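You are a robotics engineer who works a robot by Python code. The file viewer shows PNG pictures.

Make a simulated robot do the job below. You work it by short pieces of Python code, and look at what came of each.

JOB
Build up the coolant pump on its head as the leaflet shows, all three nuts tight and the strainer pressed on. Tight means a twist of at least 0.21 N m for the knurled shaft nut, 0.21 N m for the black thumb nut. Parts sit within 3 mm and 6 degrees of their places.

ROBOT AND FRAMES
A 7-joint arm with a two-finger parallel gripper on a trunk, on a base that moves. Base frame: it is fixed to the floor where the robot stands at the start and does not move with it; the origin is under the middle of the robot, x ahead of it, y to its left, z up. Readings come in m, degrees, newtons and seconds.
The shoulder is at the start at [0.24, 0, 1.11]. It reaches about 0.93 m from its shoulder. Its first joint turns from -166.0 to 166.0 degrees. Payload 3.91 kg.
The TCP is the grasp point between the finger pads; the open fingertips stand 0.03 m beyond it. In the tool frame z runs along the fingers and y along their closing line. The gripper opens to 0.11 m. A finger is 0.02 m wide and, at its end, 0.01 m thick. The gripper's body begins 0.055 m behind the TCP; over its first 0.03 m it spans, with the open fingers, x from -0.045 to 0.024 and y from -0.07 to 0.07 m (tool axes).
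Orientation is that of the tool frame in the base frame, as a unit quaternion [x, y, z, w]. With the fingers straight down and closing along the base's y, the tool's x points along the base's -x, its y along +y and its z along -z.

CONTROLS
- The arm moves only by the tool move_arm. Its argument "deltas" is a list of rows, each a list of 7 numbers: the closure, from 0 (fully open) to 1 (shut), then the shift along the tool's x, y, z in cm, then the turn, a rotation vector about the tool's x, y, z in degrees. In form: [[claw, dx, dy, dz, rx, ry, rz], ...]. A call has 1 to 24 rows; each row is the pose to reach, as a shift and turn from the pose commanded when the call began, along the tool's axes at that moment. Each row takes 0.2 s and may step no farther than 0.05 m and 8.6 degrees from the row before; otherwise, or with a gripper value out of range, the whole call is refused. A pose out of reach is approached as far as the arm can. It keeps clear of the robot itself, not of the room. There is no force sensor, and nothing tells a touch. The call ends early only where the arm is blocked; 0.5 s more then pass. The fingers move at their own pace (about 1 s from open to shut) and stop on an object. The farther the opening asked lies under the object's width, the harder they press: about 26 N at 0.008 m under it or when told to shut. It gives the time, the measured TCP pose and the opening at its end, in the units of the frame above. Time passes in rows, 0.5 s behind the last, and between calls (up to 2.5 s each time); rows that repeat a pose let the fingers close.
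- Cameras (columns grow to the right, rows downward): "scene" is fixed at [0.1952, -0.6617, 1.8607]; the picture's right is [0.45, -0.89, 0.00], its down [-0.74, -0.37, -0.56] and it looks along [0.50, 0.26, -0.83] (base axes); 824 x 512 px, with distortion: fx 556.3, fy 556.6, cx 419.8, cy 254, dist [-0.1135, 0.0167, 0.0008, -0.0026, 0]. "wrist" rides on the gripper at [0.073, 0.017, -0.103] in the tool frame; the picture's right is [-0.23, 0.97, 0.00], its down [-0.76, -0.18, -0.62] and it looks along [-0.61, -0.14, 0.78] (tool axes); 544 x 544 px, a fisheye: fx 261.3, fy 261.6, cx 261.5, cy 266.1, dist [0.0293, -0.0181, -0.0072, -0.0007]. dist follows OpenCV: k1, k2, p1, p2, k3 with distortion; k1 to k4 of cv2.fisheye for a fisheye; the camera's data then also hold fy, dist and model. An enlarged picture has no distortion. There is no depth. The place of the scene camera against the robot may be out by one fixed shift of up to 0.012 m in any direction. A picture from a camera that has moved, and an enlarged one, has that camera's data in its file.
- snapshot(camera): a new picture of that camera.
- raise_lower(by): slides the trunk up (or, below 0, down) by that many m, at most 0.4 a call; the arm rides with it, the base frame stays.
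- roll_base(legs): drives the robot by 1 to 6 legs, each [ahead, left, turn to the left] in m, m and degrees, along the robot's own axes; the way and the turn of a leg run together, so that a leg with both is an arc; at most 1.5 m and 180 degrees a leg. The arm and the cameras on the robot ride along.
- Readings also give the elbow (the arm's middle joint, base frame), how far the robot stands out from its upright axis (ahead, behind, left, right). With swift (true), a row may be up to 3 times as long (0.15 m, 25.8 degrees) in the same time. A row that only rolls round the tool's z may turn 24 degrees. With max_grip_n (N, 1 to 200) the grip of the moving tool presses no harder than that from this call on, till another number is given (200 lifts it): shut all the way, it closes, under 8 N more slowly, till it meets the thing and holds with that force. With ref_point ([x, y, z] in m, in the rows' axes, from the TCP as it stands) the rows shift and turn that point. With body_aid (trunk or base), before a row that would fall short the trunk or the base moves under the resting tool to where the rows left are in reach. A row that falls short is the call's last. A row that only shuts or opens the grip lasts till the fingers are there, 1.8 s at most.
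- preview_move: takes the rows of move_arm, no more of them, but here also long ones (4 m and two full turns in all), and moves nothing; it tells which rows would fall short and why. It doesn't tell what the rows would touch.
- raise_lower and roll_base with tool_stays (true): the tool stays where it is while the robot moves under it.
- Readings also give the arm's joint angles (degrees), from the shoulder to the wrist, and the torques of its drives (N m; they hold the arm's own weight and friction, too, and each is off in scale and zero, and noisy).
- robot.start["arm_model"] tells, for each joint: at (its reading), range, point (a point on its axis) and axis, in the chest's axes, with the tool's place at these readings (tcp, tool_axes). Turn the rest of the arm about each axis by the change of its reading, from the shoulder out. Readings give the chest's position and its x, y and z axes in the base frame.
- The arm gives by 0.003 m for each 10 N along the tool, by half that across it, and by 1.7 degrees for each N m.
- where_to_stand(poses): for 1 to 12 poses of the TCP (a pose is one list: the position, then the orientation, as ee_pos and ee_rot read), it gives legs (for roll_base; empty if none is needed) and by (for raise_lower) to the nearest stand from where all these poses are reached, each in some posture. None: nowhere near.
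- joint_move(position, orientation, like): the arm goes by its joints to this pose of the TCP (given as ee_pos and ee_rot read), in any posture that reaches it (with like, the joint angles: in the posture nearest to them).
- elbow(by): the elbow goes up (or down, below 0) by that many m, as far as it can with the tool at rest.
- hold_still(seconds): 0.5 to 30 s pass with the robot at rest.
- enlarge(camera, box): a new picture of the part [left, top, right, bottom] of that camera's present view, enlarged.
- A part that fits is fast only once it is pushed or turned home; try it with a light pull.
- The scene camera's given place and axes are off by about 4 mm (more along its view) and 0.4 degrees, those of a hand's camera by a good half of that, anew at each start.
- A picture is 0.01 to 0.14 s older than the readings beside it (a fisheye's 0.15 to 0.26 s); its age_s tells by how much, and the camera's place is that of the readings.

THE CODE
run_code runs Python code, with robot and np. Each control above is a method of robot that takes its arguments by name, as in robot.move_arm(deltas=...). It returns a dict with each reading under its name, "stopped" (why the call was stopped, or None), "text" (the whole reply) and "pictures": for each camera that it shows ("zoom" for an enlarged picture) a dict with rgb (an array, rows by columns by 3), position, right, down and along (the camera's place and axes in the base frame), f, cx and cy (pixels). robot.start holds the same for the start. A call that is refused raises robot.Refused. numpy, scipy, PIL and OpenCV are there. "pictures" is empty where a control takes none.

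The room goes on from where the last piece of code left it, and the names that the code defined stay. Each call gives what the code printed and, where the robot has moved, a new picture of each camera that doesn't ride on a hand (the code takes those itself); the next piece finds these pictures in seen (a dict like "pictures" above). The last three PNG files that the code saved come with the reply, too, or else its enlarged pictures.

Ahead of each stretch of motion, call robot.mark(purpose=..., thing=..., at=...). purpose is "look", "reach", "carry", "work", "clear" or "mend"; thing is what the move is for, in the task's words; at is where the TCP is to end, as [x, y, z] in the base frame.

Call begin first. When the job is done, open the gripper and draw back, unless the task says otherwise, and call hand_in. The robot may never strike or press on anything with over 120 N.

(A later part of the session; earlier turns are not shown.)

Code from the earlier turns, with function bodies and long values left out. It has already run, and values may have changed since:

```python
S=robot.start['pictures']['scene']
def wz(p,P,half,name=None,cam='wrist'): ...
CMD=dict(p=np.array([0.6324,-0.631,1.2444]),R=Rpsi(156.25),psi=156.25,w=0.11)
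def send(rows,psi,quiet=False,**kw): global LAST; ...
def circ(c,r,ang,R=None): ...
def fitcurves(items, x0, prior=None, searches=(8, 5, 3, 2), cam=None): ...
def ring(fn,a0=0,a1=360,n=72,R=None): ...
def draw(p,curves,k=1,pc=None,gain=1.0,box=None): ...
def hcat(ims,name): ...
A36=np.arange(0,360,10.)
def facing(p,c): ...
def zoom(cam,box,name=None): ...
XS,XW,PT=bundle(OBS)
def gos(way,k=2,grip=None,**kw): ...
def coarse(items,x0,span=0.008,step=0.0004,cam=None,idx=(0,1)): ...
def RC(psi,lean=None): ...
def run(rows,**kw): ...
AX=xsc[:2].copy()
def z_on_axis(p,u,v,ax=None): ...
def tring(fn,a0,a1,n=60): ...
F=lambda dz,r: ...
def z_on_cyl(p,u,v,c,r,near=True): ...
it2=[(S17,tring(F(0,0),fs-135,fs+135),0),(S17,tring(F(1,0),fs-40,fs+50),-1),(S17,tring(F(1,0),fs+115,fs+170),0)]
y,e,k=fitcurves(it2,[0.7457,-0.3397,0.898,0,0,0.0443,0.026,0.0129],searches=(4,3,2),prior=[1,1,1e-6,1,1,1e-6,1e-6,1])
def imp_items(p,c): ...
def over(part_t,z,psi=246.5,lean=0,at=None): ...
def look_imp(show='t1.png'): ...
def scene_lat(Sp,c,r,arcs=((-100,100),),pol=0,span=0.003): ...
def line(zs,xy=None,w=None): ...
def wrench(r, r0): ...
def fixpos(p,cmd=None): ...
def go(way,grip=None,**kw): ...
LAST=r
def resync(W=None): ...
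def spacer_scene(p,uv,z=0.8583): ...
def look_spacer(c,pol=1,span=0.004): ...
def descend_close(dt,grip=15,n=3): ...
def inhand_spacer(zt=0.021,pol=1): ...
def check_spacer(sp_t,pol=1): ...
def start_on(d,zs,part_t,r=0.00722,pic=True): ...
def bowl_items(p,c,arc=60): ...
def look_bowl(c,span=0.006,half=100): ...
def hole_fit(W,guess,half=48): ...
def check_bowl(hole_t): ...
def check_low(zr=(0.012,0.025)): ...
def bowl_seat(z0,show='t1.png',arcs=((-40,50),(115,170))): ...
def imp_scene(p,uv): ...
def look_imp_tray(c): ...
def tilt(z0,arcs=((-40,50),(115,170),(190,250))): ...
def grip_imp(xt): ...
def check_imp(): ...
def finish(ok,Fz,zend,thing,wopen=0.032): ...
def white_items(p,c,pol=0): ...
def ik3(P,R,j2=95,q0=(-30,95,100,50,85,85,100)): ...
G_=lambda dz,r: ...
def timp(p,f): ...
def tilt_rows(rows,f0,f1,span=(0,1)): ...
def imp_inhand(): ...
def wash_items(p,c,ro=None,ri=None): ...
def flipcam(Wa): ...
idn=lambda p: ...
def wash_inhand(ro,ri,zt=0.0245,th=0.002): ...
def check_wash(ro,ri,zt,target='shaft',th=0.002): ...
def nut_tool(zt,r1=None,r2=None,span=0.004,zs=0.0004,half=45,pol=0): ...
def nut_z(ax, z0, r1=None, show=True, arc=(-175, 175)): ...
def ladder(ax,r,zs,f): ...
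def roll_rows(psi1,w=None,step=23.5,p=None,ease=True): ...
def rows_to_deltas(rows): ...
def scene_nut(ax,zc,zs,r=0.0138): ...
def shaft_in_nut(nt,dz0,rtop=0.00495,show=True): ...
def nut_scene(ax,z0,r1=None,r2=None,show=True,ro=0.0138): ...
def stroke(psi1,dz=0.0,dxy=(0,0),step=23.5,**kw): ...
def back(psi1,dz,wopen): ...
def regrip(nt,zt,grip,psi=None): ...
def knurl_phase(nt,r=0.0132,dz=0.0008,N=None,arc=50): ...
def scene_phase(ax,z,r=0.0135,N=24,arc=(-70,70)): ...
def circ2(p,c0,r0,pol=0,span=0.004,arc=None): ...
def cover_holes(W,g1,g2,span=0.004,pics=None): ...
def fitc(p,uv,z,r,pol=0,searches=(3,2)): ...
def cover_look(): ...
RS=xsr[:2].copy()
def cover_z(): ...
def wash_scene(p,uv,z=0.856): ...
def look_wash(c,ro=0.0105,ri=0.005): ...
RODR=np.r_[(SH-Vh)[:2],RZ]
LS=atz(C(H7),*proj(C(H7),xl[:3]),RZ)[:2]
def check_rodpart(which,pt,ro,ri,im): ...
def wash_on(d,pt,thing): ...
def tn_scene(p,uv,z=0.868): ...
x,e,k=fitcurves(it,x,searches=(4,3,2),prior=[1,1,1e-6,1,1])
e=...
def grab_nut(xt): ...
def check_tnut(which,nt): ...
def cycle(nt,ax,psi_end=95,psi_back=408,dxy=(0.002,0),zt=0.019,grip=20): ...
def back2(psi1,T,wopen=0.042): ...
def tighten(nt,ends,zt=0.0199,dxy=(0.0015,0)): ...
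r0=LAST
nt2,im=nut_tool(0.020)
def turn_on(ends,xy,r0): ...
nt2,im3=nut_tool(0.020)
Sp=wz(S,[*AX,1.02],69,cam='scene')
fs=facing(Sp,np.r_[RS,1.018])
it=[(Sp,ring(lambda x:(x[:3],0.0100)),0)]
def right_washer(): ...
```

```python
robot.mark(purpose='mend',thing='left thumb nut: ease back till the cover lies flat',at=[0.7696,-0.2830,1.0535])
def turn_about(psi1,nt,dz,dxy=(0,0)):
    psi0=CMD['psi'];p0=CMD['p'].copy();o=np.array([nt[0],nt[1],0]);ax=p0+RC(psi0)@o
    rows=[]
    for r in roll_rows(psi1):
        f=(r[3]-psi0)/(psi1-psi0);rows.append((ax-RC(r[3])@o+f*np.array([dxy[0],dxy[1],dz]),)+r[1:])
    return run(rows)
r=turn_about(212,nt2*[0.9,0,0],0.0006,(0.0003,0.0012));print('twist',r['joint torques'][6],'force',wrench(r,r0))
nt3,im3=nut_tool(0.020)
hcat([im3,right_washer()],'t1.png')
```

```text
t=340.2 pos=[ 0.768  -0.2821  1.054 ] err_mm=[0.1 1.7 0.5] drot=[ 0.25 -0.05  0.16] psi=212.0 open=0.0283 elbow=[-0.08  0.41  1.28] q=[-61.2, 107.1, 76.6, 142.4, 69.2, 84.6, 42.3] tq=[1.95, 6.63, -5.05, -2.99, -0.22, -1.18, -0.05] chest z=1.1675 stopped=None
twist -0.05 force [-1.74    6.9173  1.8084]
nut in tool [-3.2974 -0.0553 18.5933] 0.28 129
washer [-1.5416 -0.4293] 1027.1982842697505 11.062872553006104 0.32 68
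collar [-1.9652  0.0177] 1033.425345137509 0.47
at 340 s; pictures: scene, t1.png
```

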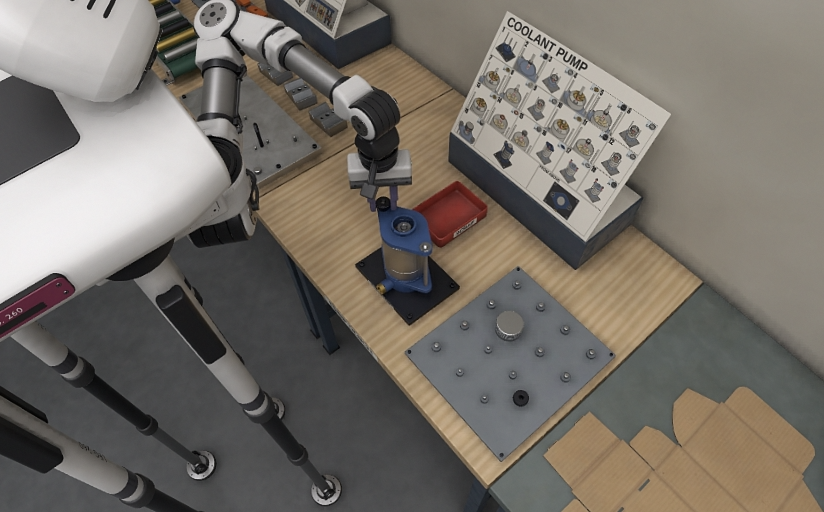

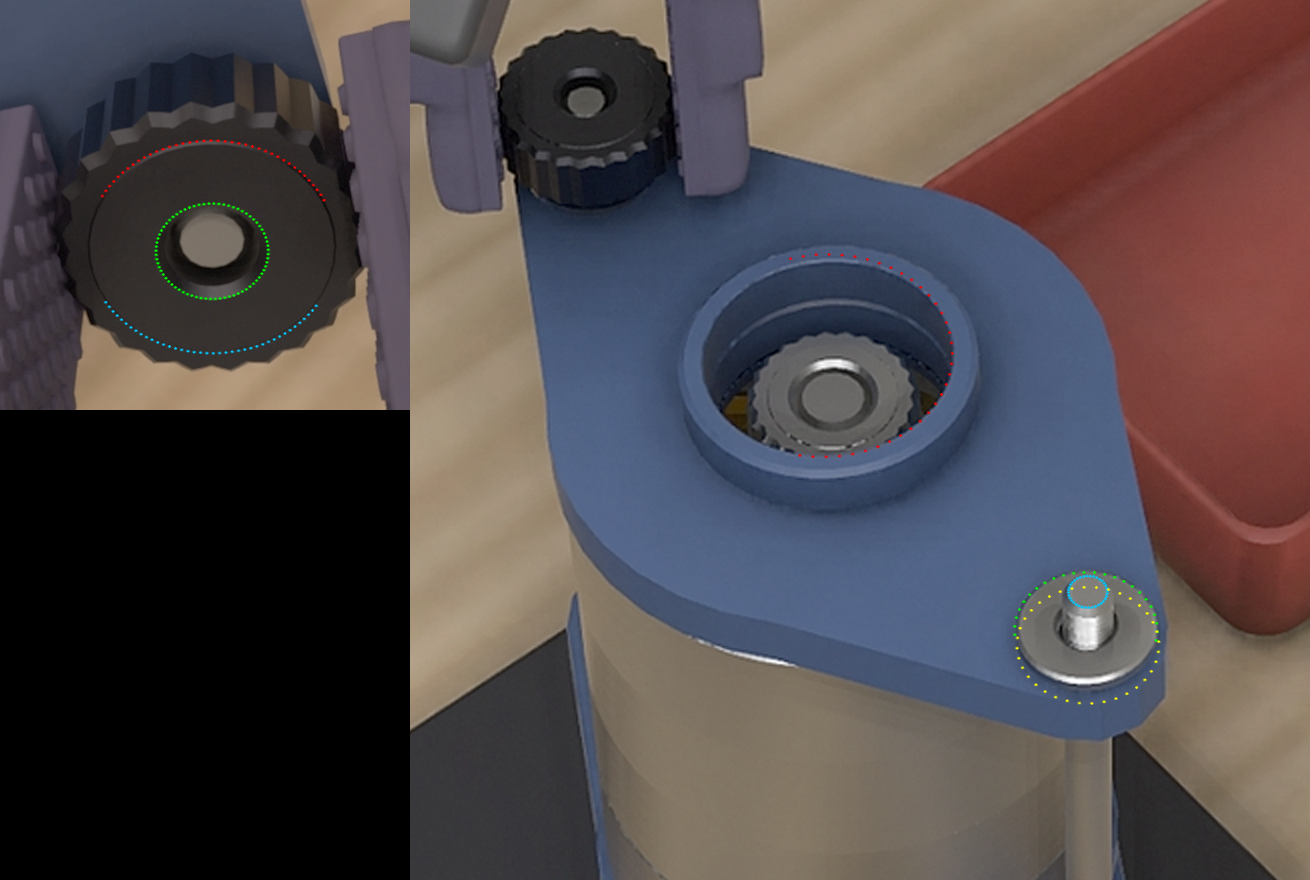

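```python
r=turn_about(325,nt3*[0.9,0,0],0.0006,(-0.0003,0.0006));print('twist',r['joint torques'][6],'force',wrench(r,r0))
nt3,im3=nut_tool(0.019)
z,im2=nut_scene(LS,1.037)
hcat([right_washer(),im3],'t1.png')
```

```text
t=341.7 pos=[ 0.7706 -0.2831  1.0545] err_mm=[-1.9  0.2  0.4] drot=[0.07 0.22 0.09] psi=325.0 open=0.0283 elbow=[-0.09  0.41  1.29] q=[-61.8, 108.6, 77.4, 141.8, 68.5, 83.0, -69.1] tq=[0.65, 8.03, -4.98, -3.92, 1.11, -0.2, -0.09] chest z=1.1688 stopped=None
twist -0.09 force [-8.6842  3.7949  2.014 ]
nut in tool [-3.3321 -0.1008 18.672 ] 0.28 143
nut top z 1037.74 0.44 31
washer [ 1.0614 -0.1626] 1018.9150261328718 11.847752163856422 0.71 58
collar [0.8092 1.04  ] 1027.4710024265553 0.26
at 342 s; pictures: scene, t1.png
```

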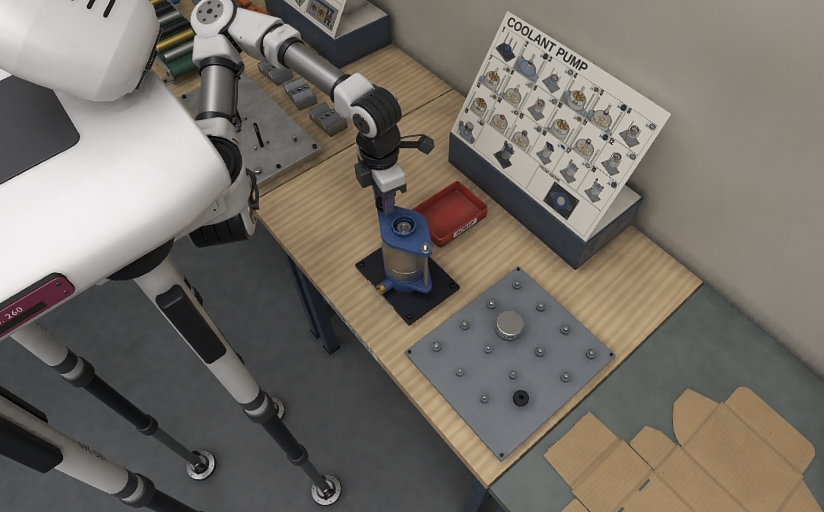

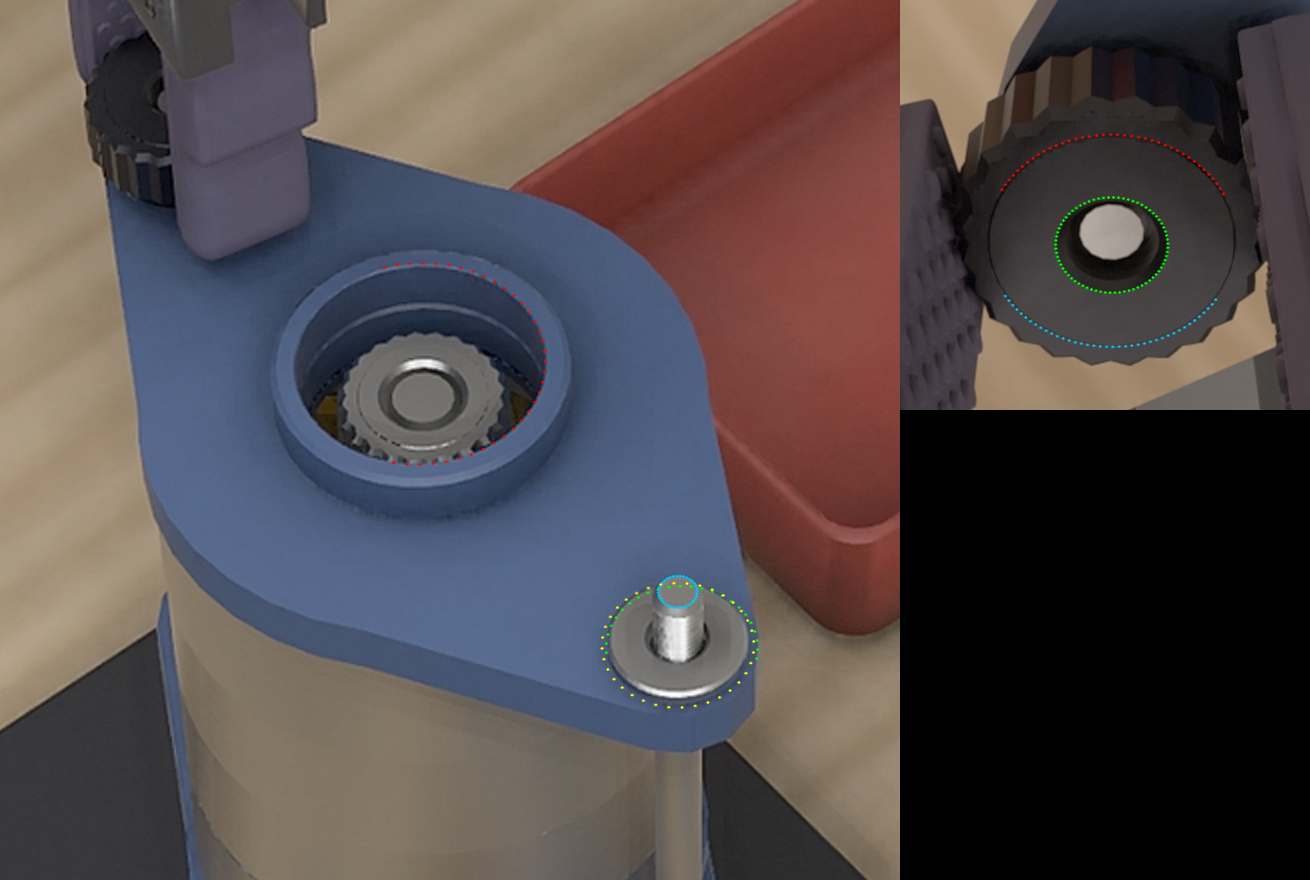

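```python
print(PT['n1'])
n1=np.array(PT['n1'][:2])
robot.mark(purpose='clear',thing='left thumb nut',at=[CMD['p'][0],CMD['p'][1],1.10])
send([(CMD['p'],CMD['R'],0.044)],CMD['psi'],quiet=True)
robot.mark(purpose='reach',thing='second black thumb nut',at=[n1[0],n1[1],0.882])
p=CMD['p'].copy()
r=gos([[p[0],p[1],1.105],[0.66,-0.53,1.095],[n1[0],n1[1],0.97],[n1[0],n1[1],0.905]],psi=320,blend=0.05)
xt,im=nut_tool(0.044,span=0.009,zs=0.002)
hcat([im],'t1.png')
```

```text
[ 0.5969 -0.6618  0.8628]
t=346.6 pos=[ 0.5977 -0.6625  0.9051] err_mm=[ 0.8 -0.7  0.1] drot=[0.25 0.03 0.38] psi=320.0 open=0.0447 elbow=[ 0.06 -0.01  1.19] q=[16.8, 94.6, 103.2, 90.5, 85.4, 77.0, -89.8] tq=[-0.05, 12.52, -6.39, -0.75, 0.04, 0.02, -0.01] chest z=1.1689 stopped=None
nut in tool [-3.1059  2.3569 44.5121] 0.16 152
at 347 s; pictures: scene, t1.png
```

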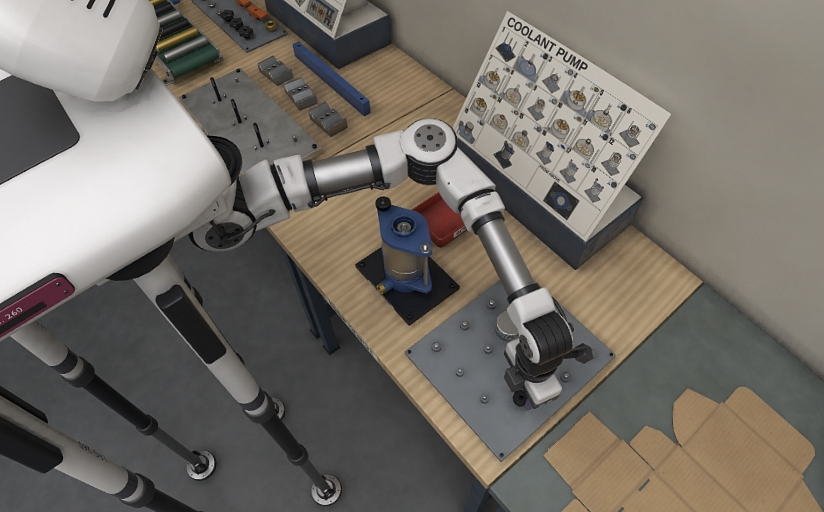

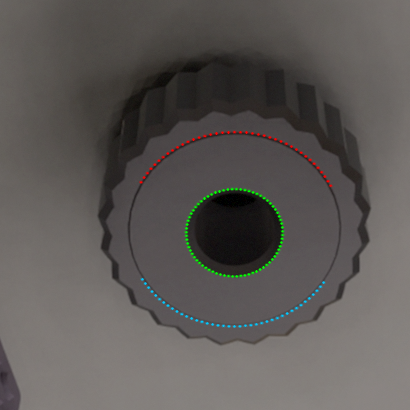

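```python
nt,im=grab_nut(xt)
Sp=wz(S,[*AX,1.02],69,cam='scene')
z,im2=nut_scene(LS,1.038)
hcat([im,im2,right_washer()],'t1.png')
```

```text
t=347.8 pos=[ 0.5939 -0.6615  0.8806] err_mm=[0.9 0.2 0.1] drot=[0.25 0.03 0.38] psi=320.0 open=0.0447 elbow=[ 0.05 -0.01  1.17] q=[17.5, 92.7, 105.0, 90.0, 87.2, 75.2, -90.4] tq=[0.26, 12.37, -6.22, -0.53, 0.12, -0.06, -0.07] chest z=1.1689 stopped=None
nut in tool [ 0.0033  0.0684 19.6283] 0.19 152
t=349.1 pos=[ 0.5939 -0.6615  0.8805] err_mm=[0.9 0.2 0. ] drot=[ 0.07 -0.15 -0.13] psi=320.0 open=0.029 elbow=[ 0.05 -0.01  1.17] q=[17.5, 92.7, 105.0, 90.0, 87.3, 75.2, -90.1] tq=[-0.04, 12.65, -6.27, -0.66, 0.05, -0.05, -0.02] chest z=1.1689 stopped=None
nut in tool [ 0.4451 -0.1406 19.4801] 0.26 152
nut top z 1037.84 0.34 77
washer [2.3859 0.0281] 1018.819565239528 11.554469809998134 0.22 51
collar [0.4241 0.793 ] 1027.7591834194673 0.38
at 349 s; pictures: scene, t1.png
```

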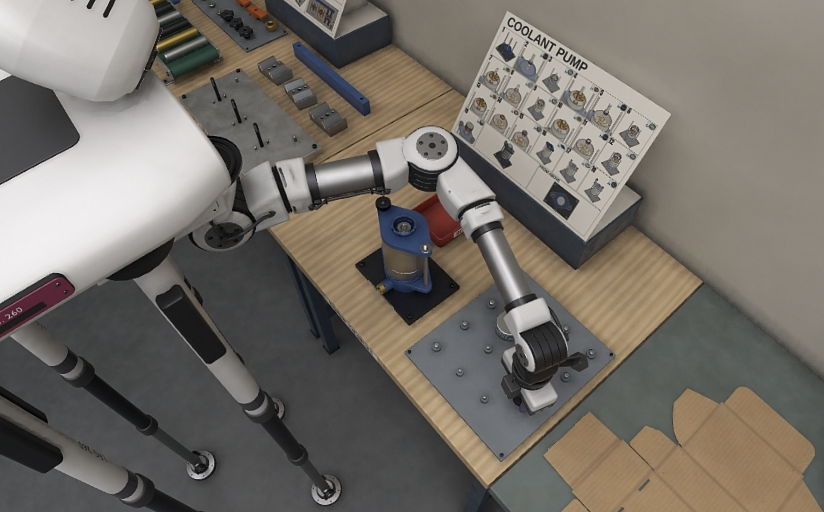

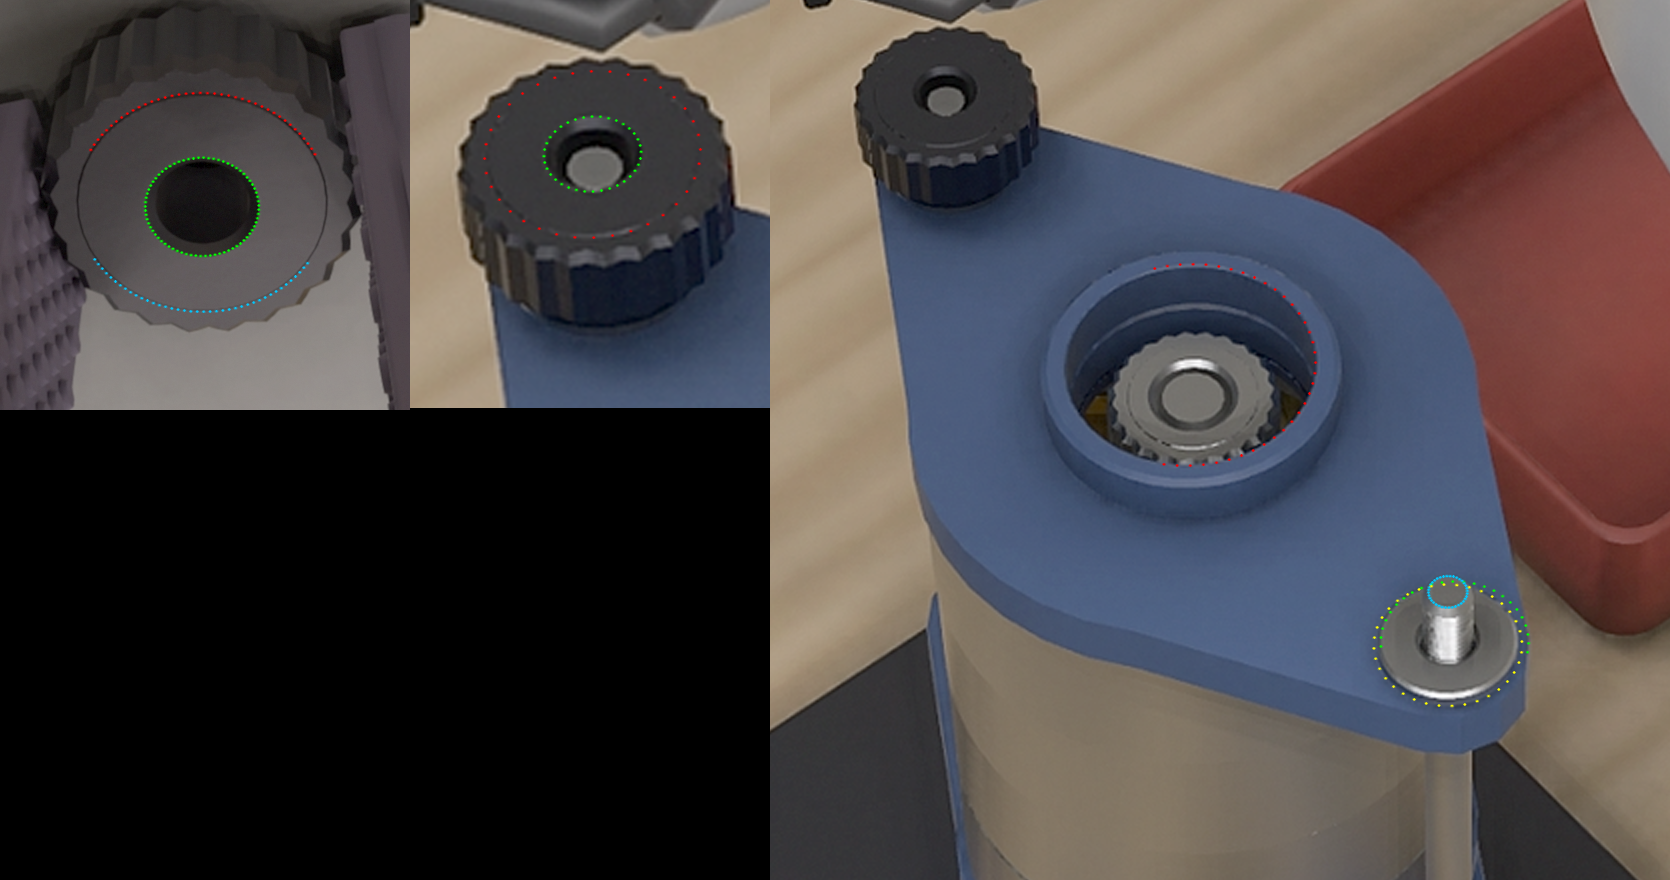

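```python
PSR=394
T=over(nt,1.0750,psi=PSR,at=RODR)
robot.mark(purpose='carry',thing='second black thumb nut',at=[T[0],T[1],1.059])
p=CMD['p'].copy()
r=gos([[p[0],p[1],0.97],[0.655,-0.53,1.10],[T[0],T[1],1.105],T],psi=PSR,blend=0.04)
nt,d=check_tnut('R',nt)
```

```text
t=352.4 pos=[ 0.7196 -0.3976  1.076 ] err_mm=[0.3 1.3 1. ] drot=[ 0.14 -0.08  0.08] psi=394.0 open=0.029 elbow=[0.02 0.3  1.29] q=[-35.5, 109.0, 77.5, 132.1, 67.7, 86.2, -155.2] tq=[0.2, 8.19, -5.34, -3.29, -0.03, 0.11, 0.02] chest z=1.166 stopped=None
nut in tool [ 0.3597 -0.1334 19.4418] 0.22 152
shaft [-1.1574 -0.3899] 0.57 rod-part [-1.8723 -1.3001]
at 352 s; pictures: scene, t1.png
```

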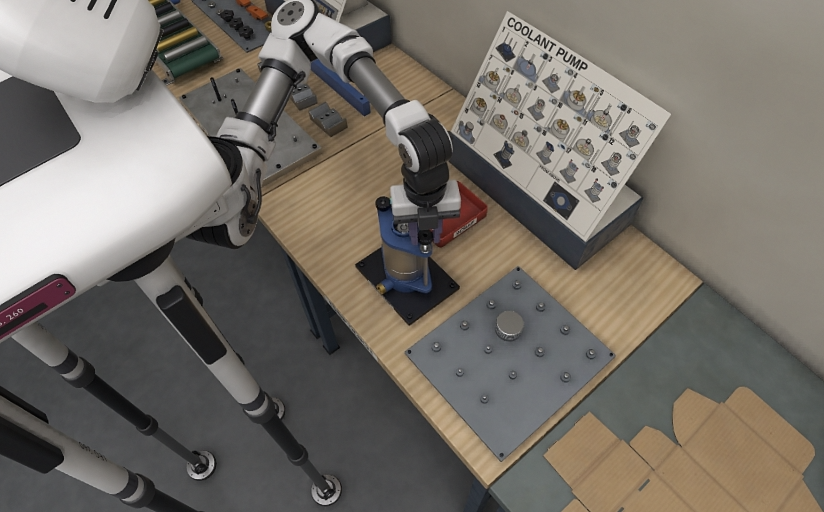

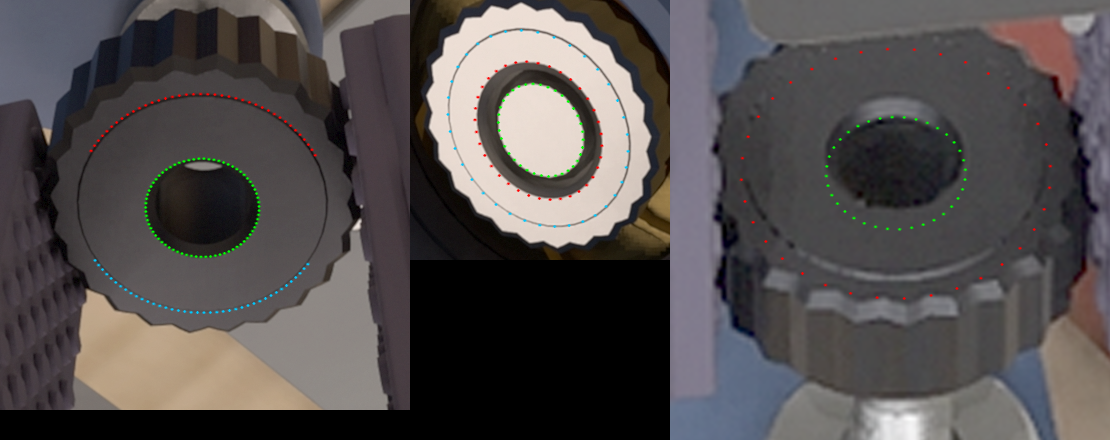

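```python
r0=LAST
xy=CMD['p'][:2]+[-0.0021,-0.0014]
r=run(line([1.0735,1.0705,1.067,1.063,1.0595,1.0585],xy))
print(wrench(r,r0))
nt,im=nut_tool(nt[2])
z,im2=nut_scene(RS,1.043)
hcat([im,im2],'t1.png')
```

```text
t=353.8 pos=[ 0.7179 -0.4     1.0605] err_mm=[0.7 0.3 2. ] drot=[ 0.14 -0.08 -0.03] psi=394.0 open=0.0285 elbow=[0.02 0.29 1.29] q=[-34.5, 108.5, 80.0, 132.8, 69.7, 84.7, -156.2] tq=[1.45, 7.77, -4.44, -2.48, 0.18, -0.41, -0.06] chest z=1.1661 stopped=None
[0.971  2.5981 4.98  ]
nut in tool [ 0.5187 -0.0997 19.6531] 0.18 152
nut top z 1042.84 0.29 86
at 354 s; pictures: scene, t1.png
```

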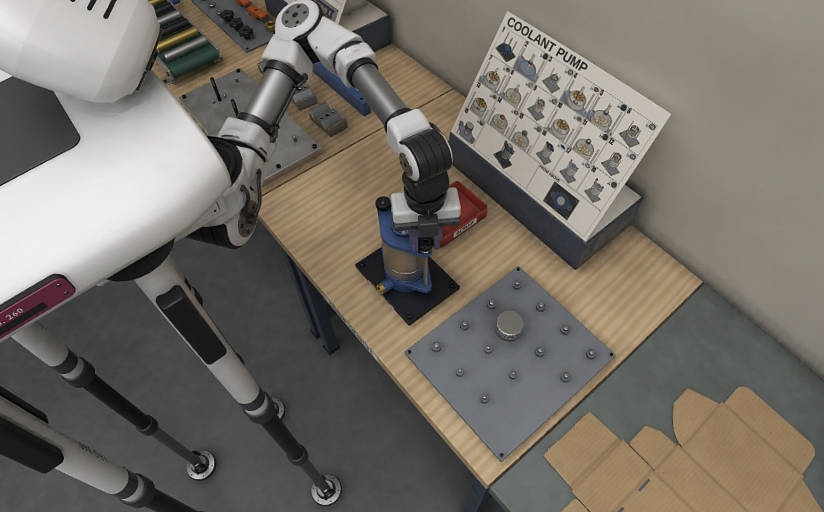

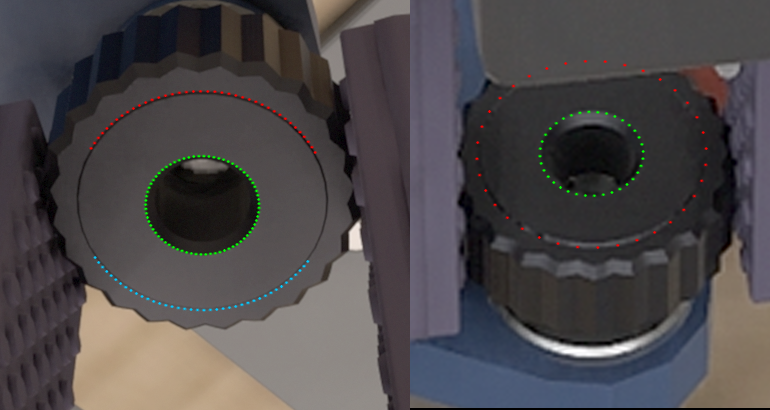

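```python
robot.mark(purpose='work',thing='black thumb nut on the right rod',at=[0.719,-0.400,1.0535])
p0=CMD['p'].copy()
r=stroke(78,-0.002,(0.002,0.0005));print('twist',r['joint torques'][6],'force',wrench(r,r0))
back2(PSR,p0+[0.0005,0.0005,-0.0006])
nt,im=nut_tool(0.0195,zs=0.001)
z,im2=nut_scene(RS,1.042)
hcat([im,im2],'t1.png');print(CMD['p'])
```

```text
t=357.2 pos=[ 0.7194 -0.4001  1.0585] err_mm=[ 0.2 -0.3  2. ] drot=[-0.18 -0.14  0.14] psi=78.0 open=0.0285 elbow=[0.05 0.28 1.19] q=[-30.9, 91.9, 73.3, 132.9, 77.3, 100.6, 155.1] tq=[-0.25, 8.16, -4.67, -1.16, 0.32, 0.21, 0.05] chest z=1.1663 stopped=None
twist 0.05 force [-0.6942 -0.1452  3.2859]
t=361.3 pos=[ 0.7172 -0.4009  1.0585] err_mm=[-0.5 -1.1  0.6] drot=[ 0.03 -0.11  0.3 ] psi=394.0 open=0.0426 elbow=[0.01 0.29 1.3 ] q=[-35.0, 110.7, 81.4, 133.1, 69.2, 82.0, -155.7] tq=[-0.32, 7.47, -5.07, -2.49, 0.04, 0.09, 0.02] chest z=1.1692 stopped=None
nut in tool [ 0.9266 -0.4396 19.0966] 0.2 152
nut top z 1041.73 0.26 88
[ 0.7177 -0.3998  1.0579]
at 361 s; pictures: scene, t1.png
```

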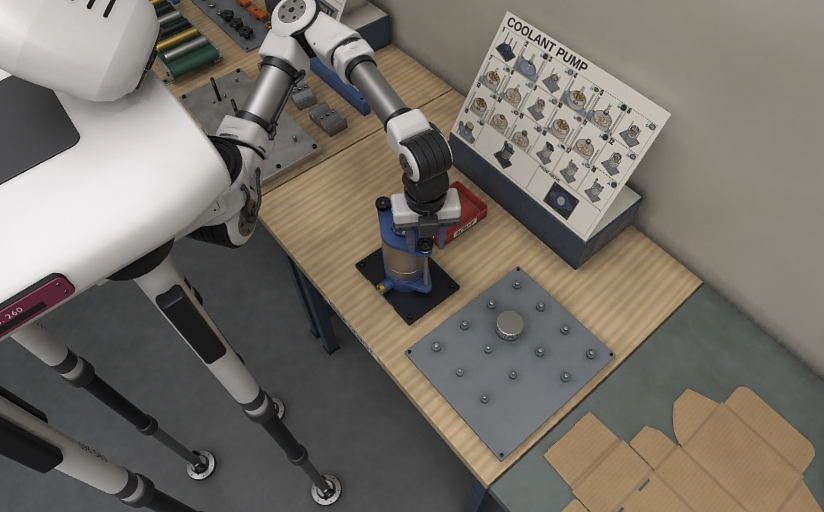

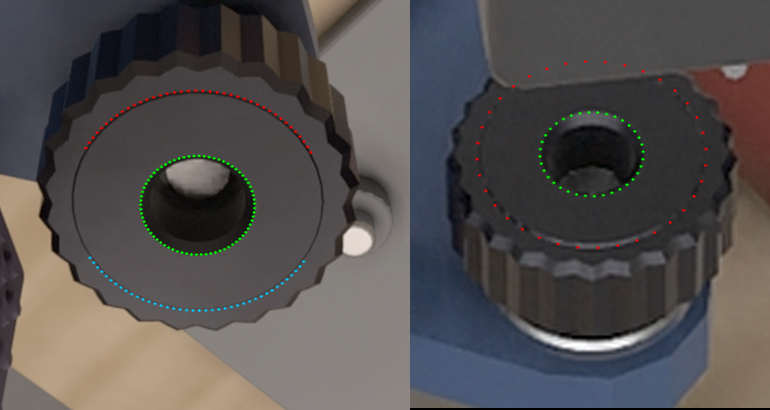

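```python
def regrip2(nt,grip,thr=0.0012):
    psi=CMD['psi'];dv=RC(psi)@[nt[0],nt[1],0]
    if np.linalg.norm(dv)>thr:
        T=CMD['p']+dv*0.8;rows=[(T,RC(psi),CMD['w']),(T,RC(psi),0.0)]
    else: rows=[(CMD['p'],RC(psi),0.0)]
    return send(rows,psi,quiet=True,max_grip_n=grip)
ims=[]
for i in range(3):
    regrip2(nt,20);r0=LAST;p0=CMD['p'].copy()
    r=stroke(78,-0.002,np.array([0.7192,-0.3998])-p0[:2]);print('twist',r['joint torques'][6],'force',wrench(r,r0))
    if r['joint torques'][6]>0.16: break
    back2(PSR,np.array([0.7178,-0.3998,p0[2]-0.0011]))
    nt,im=nut_tool(0.0193,zs=0.001)
    zo=z;z,im2=nut_scene(RS,z-0.001);ims.append(im2)
    if zo-z<0.0006: break
hcat(ims,'t1.png');print(CMD['p'])
```

```text
t=365.9 pos=[ 0.7177 -0.4001  1.0576] err_mm=[-1.5 -0.3  1.7] drot=[-0.25 -0.06 -0.09] psi=78.0 open=0.0293 elbow=[0.04 0.29 1.2 ] q=[-31.6, 93.4, 74.3, 133.0, 76.8, 98.8, 155.9] tq=[-1.93, 8.07, -4.75, -1.85, 0.51, 0.62, 0.06] chest z=1.1664 stopped=None
twist 0.06 force [-3.3996 -1.6518  1.7454]
t=370.2 pos=[ 0.7175 -0.4023  1.0562] err_mm=[-0.3 -2.5 -0.6] drot=[ 0.1  -0.33  0.19] psi=394.0 open=0.0422 elbow=[0.02 0.29 1.29] q=[-34.6, 109.0, 81.0, 133.2, 70.3, 83.6, -156.5] tq=[0.67, 7.92, -5.14, -2.89, 0.08, 0.02, 0.05] chest z=1.1692 stopped=None
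nut in tool [-1.0644 -0.4045 20.0153] 0.29 152
nut top z 1040.61 0.27 86
t=374.8 pos=[ 0.719  -0.4001  1.0556] err_mm=[-0.2 -0.3  0.8] drot=[ 0.    0.   -0.18] psi=78.0 open=0.0285 elbow=[0.05 0.29 1.19] q=[-31.3, 92.2, 74.6, 133.1, 77.7, 99.5, 155.7] tq=[-1.79, 8.03, -5.04, -2.54, 1.09, 0.21, 0.03] chest z=1.1708 stopped=None
twist 0.03 force [-4.6666  1.9297  2.2176]
t=379.1 pos=[ 0.7183 -0.3998  1.0574] err_mm=[0.5 0.  1.7] drot=[-0.08 -0.14  0.3 ] psi=394.0 open=0.0427 elbow=[0.01 0.29 1.31] q=[-35.3, 112.4, 82.1, 133.1, 68.3, 80.4, -155.1] tq=[0.62, 7.71, -5.34, -2.94, -0.06, 0.17, 0.02] chest z=1.1676 stopped=None
nut in tool [ 0.4858 -0.4016 18.9626] 0.2 152
nut top z 1039.52 0.25 87
t=383.7 pos=[ 0.7185 -0.3996  1.055 ] err_mm=[-0.7  0.2  1.3] drot=[-0.11 -0.23 -0.18] psi=78.0 open=0.0292 elbow=[0.05 0.28 1.19] q=[-30.9, 91.7, 73.9, 133.0, 77.7, 100.6, 155.4] tq=[-0.05, 8.17, -5.04, -2.21, 0.89, -0.18, 0.08] chest z=1.1671 stopped=None
twist 0.08 force [-2.4126  2.8677  1.2954]
t=388.0 pos=[ 0.72  -0.4    1.055] err_mm=[ 2.2 -0.2  0.4] drot=[-0.11 -0.03  0.08] psi=394.0 open=0.0422 elbow=[0.02 0.29 1.29] q=[-34.8, 108.8, 81.3, 133.2, 70.5, 83.2, -156.1] tq=[-0.15, 7.96, -5.01, -2.58, -0.11, 0.14, 0.03] chest z=1.1677 stopped=None
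nut in tool [-1.3363 -1.349  20.357 ] 0.32 152
nut top z 1038.39 0.25 82
[ 0.7178 -0.3998  1.0546]
at 388 s; pictures: scene, t1.png
```

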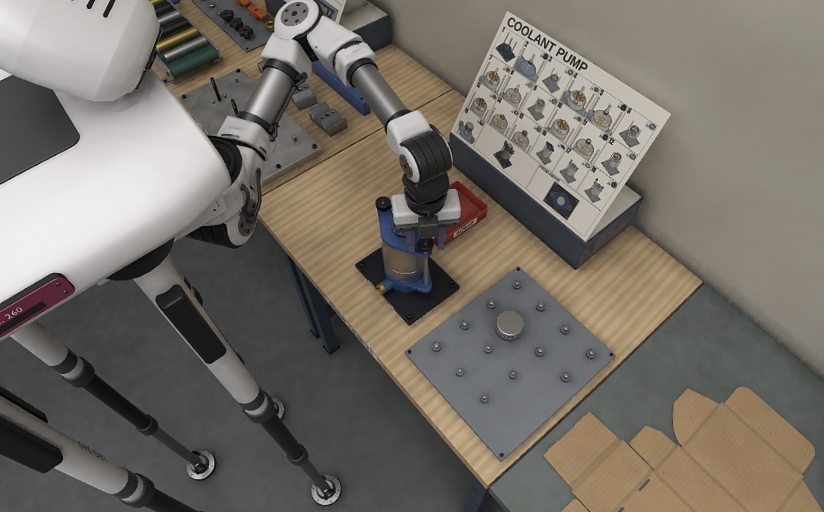

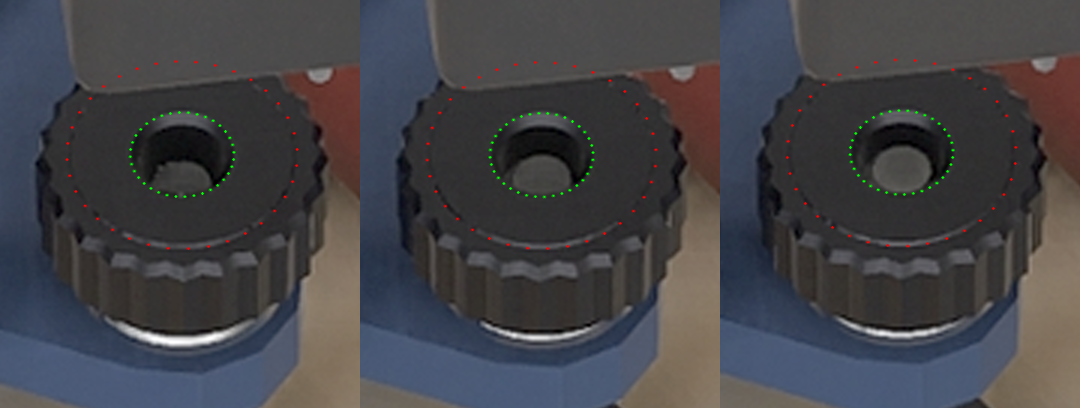

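```python
regrip2(nt,200);r0=LAST
nt1,im1=nut_tool(0.020)
def turn_on(ends,xy,r0,lim=0.2):
    for e in ends:
        f=(CMD['psi']-e)/316
        r=stroke(e,-0.0014*f,(np.array(xy)-CMD['p'][:2])*min(1,f*1.5));print('twist',r['joint torques'][6],'force',wrench(r,r0))
        if r['joint torques'][6]>lim: break
    return r
r=turn_on([205],(0.7190,-0.3992),r0)
nt2,im=nut_tool(0.020)
z,im2=nut_scene(RS,1.038)
hcat([im1,im,im2],'t1.png')
```

```text
nut in tool [-0.5397 -0.3757 20.053 ] 0.32 152
t=391.7 pos=[ 0.7202 -0.3992  1.0549] err_mm=[1.5 0.  1.1] drot=[ 0.16 -0.2   0.41] psi=205.0 open=0.0285 elbow=[0.04 0.29 1.21] q=[-32.1, 95.0, 75.4, 133.1, 76.3, 97.3, 29.0] tq=[2.58, 7.87, -5.42, -2.11, 0.09, -1.0, 0.28] chest z=1.1669 stopped=None
twist 0.28 force [2.2959 5.6906 0.7921]
nut in tool [-0.8768 -0.4358 20.4355] 0.33 131
nut top z 1037.9 0.34 90
at 392 s; pictures: scene, t1.png
```

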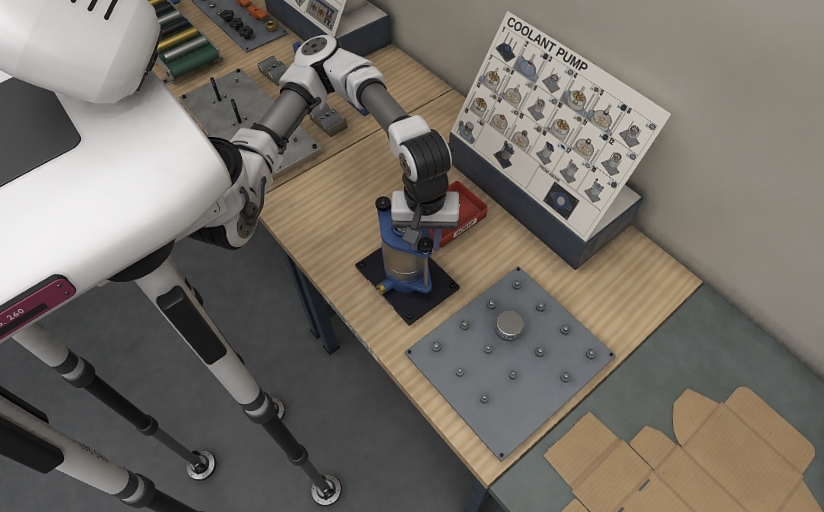

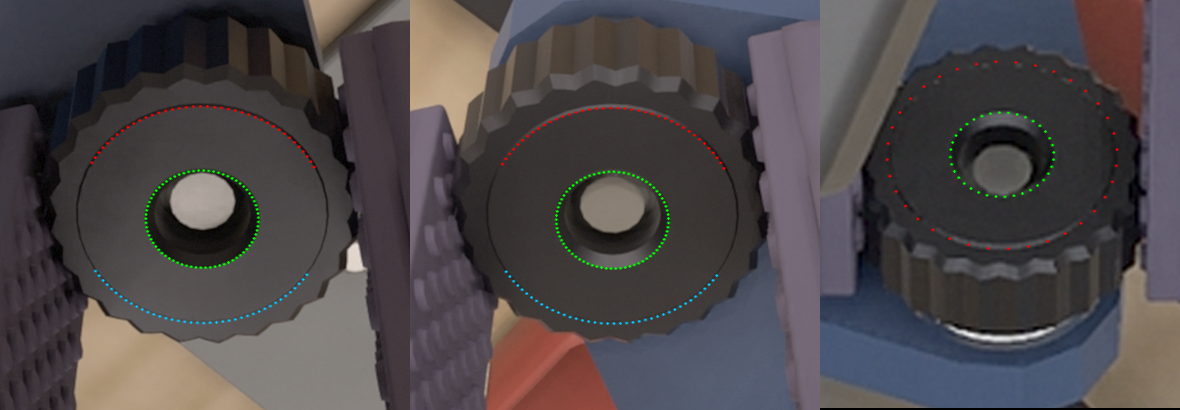

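```python
r=stroke(183,-0.0001,(0,0.0002));print('twist',r['joint torques'][6],'force',wrench(r,r0))
nt3,im3=nut_tool(0.020)
z,im2=nut_scene(RS,1.038)
s=robot.snapshot(camera='wrist');print([k for k in s])
hcat([im,im3,im2],'t1.png')
```

```text
t=392.5 pos=[ 0.7202 -0.3997  1.0549] err_mm=[ 1.5 -0.7  1.2] drot=[-0.11 -0.35  0.67] psi=183.0 open=0.0285 elbow=[0.04 0.29 1.21] q=[-32.0, 94.3, 75.6, 133.3, 77.1, 97.6, 50.4] tq=[2.56, 7.97, -5.14, -0.74, -0.87, -0.45, 0.27] chest z=1.1695 stopped=None
twist 0.27 force [ 4.5886  0.8039 -0.4761]
nut in tool [-0.7998 -0.4111 20.3404] 0.29 129
nut top z 1037.8 0.26 83
['stopped', 'text', 'taken', 'pictures']
at 392 s; pictures: scene, t1.png
```

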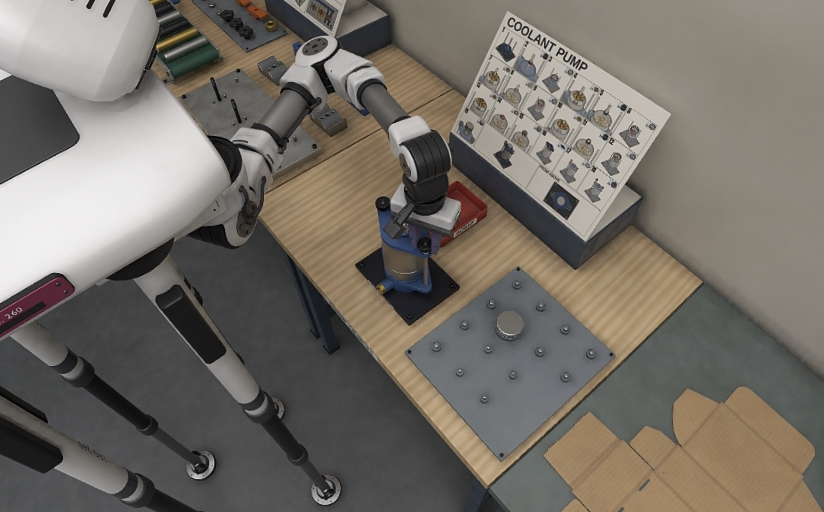

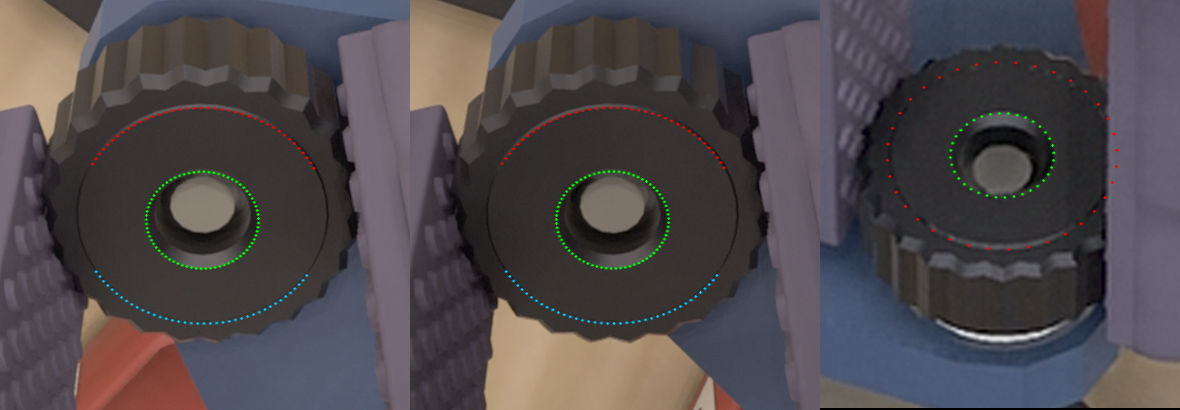

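```python
r=stroke(174,0,(-0.0002,0.0));print('twist',r['joint torques'][6],'force',wrench(r,r0))
nt4,im4=nut_tool(0.020)
z,im5=nut_scene(RS,1.038)
hcat([im3,im4,im2,im5],'t1.png')
```

```text
t=393.2 pos=[ 0.7199 -0.3992  1.0532] err_mm=[ 1.4 -0.2 -0.5] drot=[-0.01 -0.23  0.38] psi=174.0 open=0.0285 elbow=[0.04 0.29 1.2 ] q=[-31.9, 93.6, 75.1, 133.4, 77.4, 98.3, 59.4] tq=[2.05, 8.12, -5.18, -0.08, -0.99, -0.24, 0.33] chest z=1.1692 stopped=None
twist 0.33 force [ 4.5984 -0.6161 -0.9669]
nut in tool [-1.0801 -0.4287 20.4929] 0.33 124
nut top z 1037.74 0.29 87
at 393 s; pictures: scene, t1.png
```

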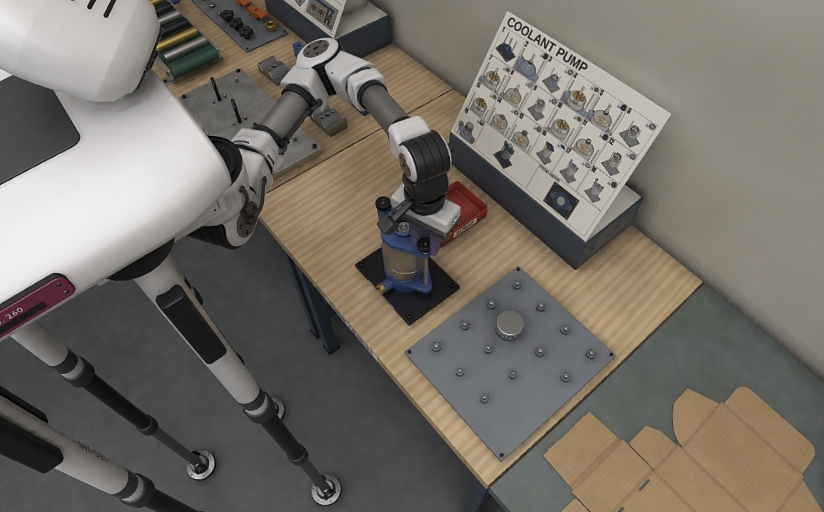

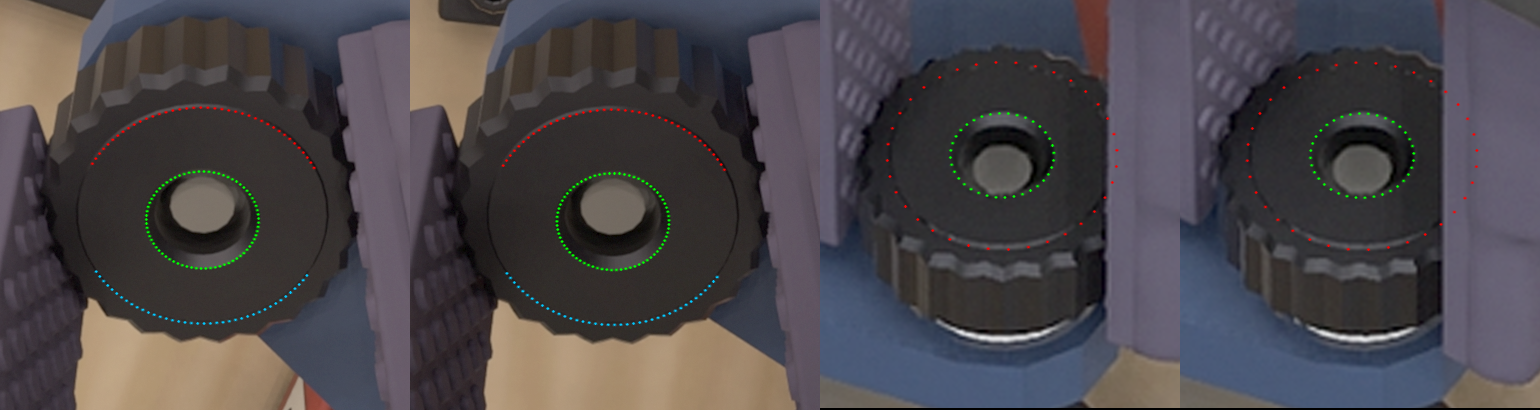

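```python
robot.mark(purpose='clear',thing='right thumb nut',at=[CMD['p'][0],CMD['p'][1],1.085])
send([(CMD['p'],CMD['R'],0.044)],CMD['psi'],quiet=True)
TL=np.array([0.7702,-0.2811,1.0545])
robot.mark(purpose='reach',thing='black thumb nut on the left rod',at=list(TL))
p=CMD['p'].copy()
r=gos([[p[0],p[1],1.092],[TL[0],TL[1],1.092],TL],psi=260,blend=0.016,k=1)
nt,im=nut_tool(0.020,zs=0.001)
z,im2=nut_scene(LS,1.038)
hcat([im,im2,right_washer()],'t1.png')
```

```text
t=396.9 pos=[ 0.7704 -0.2812  1.0551] err_mm=[ 0.2 -0.1  0.6] drot=[0.   0.   0.18] psi=260.0 open=0.0444 elbow=[-0.08  0.42  1.24] q=[-59.8, 99.5, 74.2, 142.3, 71.8, 92.0, -7.5] tq=[0.93, 7.8, -4.53, -2.61, 0.08, -0.12, -0.02] chest z=1.1693 stopped=None
nut in tool [-0.3936  0.0862 20.8594] 0.27 130
nut top z 1037.88 0.44 89
washer [-5.8166  0.0328] 1022.7713488140806 11.708624228327178 0.38 41
collar [-0.6664 -0.0527] 1028.5051131866285 0.43
at 397 s; pictures: scene, t1.png
```

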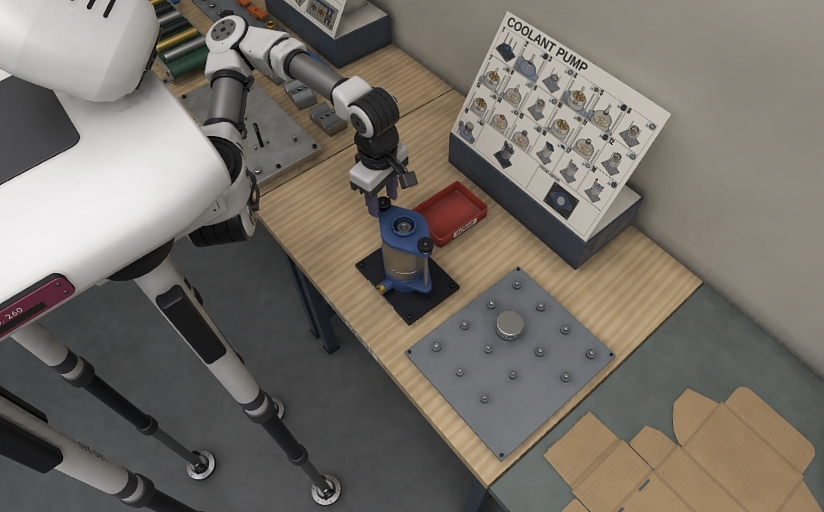

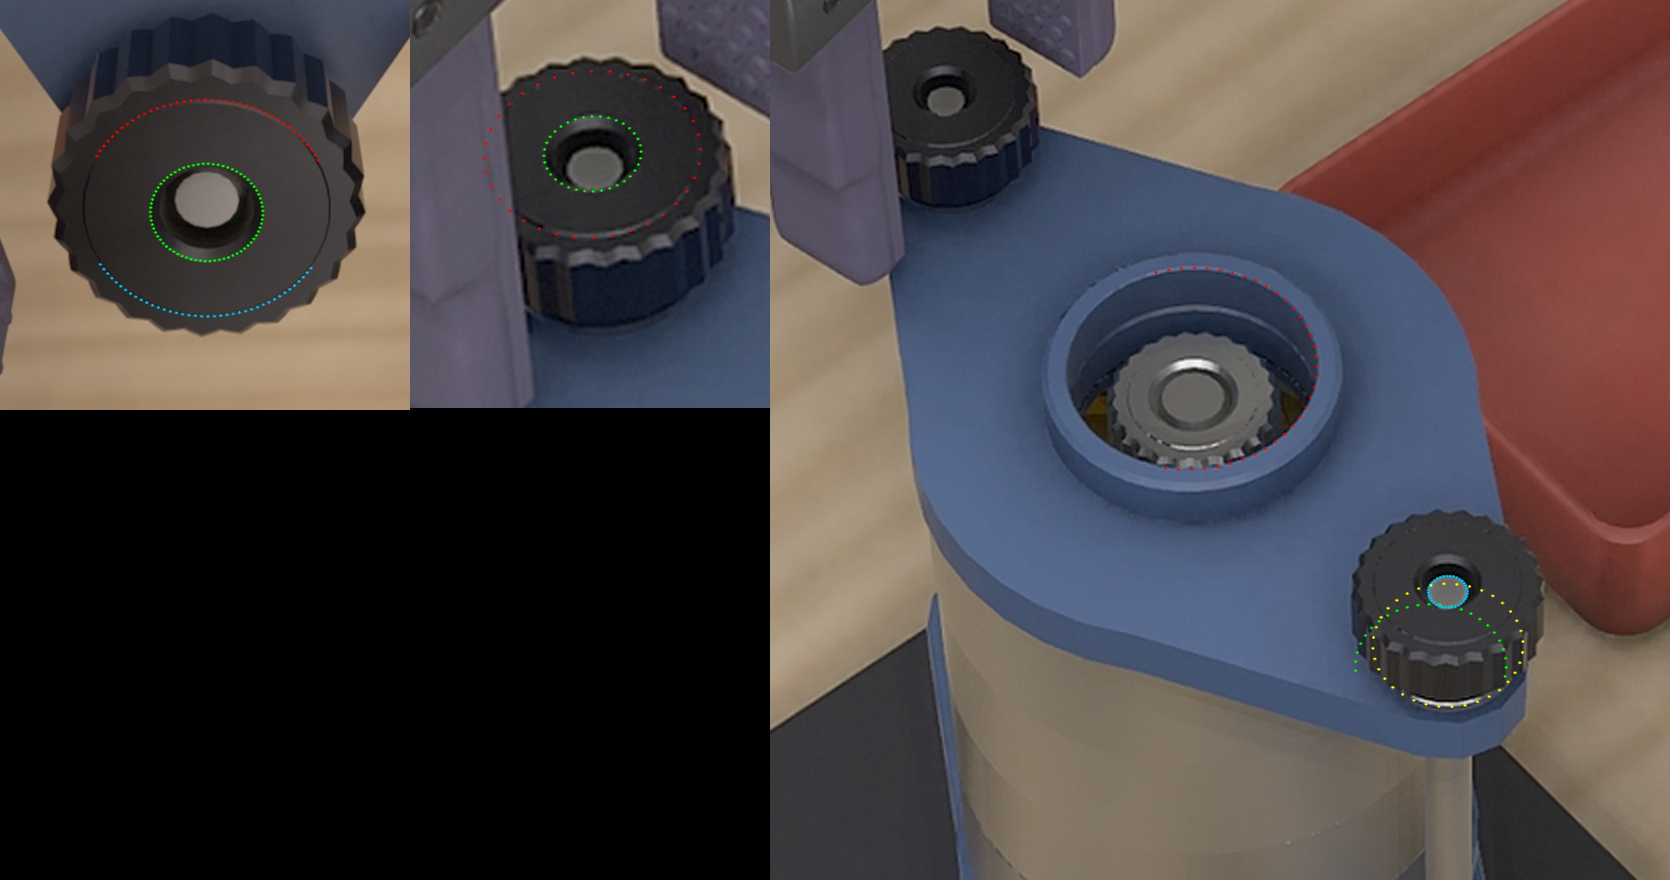

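```python
robot.mark(purpose='work',thing='black thumb nut on the left rod',at=list(TL))
regrip2(nt,200);r0=LAST
nt1,im1=nut_tool(0.0205)
r=stroke(260-54,-0.0002,(0.0,0.0));print('twist',r['joint torques'][6],'force',wrench(r,r0))
nt2,im=nut_tool(0.0205)
z,im2=nut_scene(LS,1.038)
hcat([im1,im,im2],'t1.png')
```

```text
nut in tool [-1.5962 -0.4086 21.167 ] 0.39 136
t=399.0 pos=[ 0.7707 -0.2814  1.0547] err_mm=[ 0.5 -0.3  0.4] drot=[-0.25  0.06  0.6 ] psi=206.0 open=0.0287 elbow=[-0.06  0.42  1.21] q=[-58.3, 93.9, 72.6, 142.3, 73.7, 97.2, 44.4] tq=[0.53, 7.41, -5.03, -1.59, -0.1, 0.09, 0.38] chest z=1.1693 stopped=None
twist 0.38 force [ 2.8059 -0.7499 -2.1148]
nut in tool [-1.3898 -0.4112 20.7336] 0.29 125
nut top z 1037.96 0.39 94
at 399 s; pictures: scene, t1.png
```

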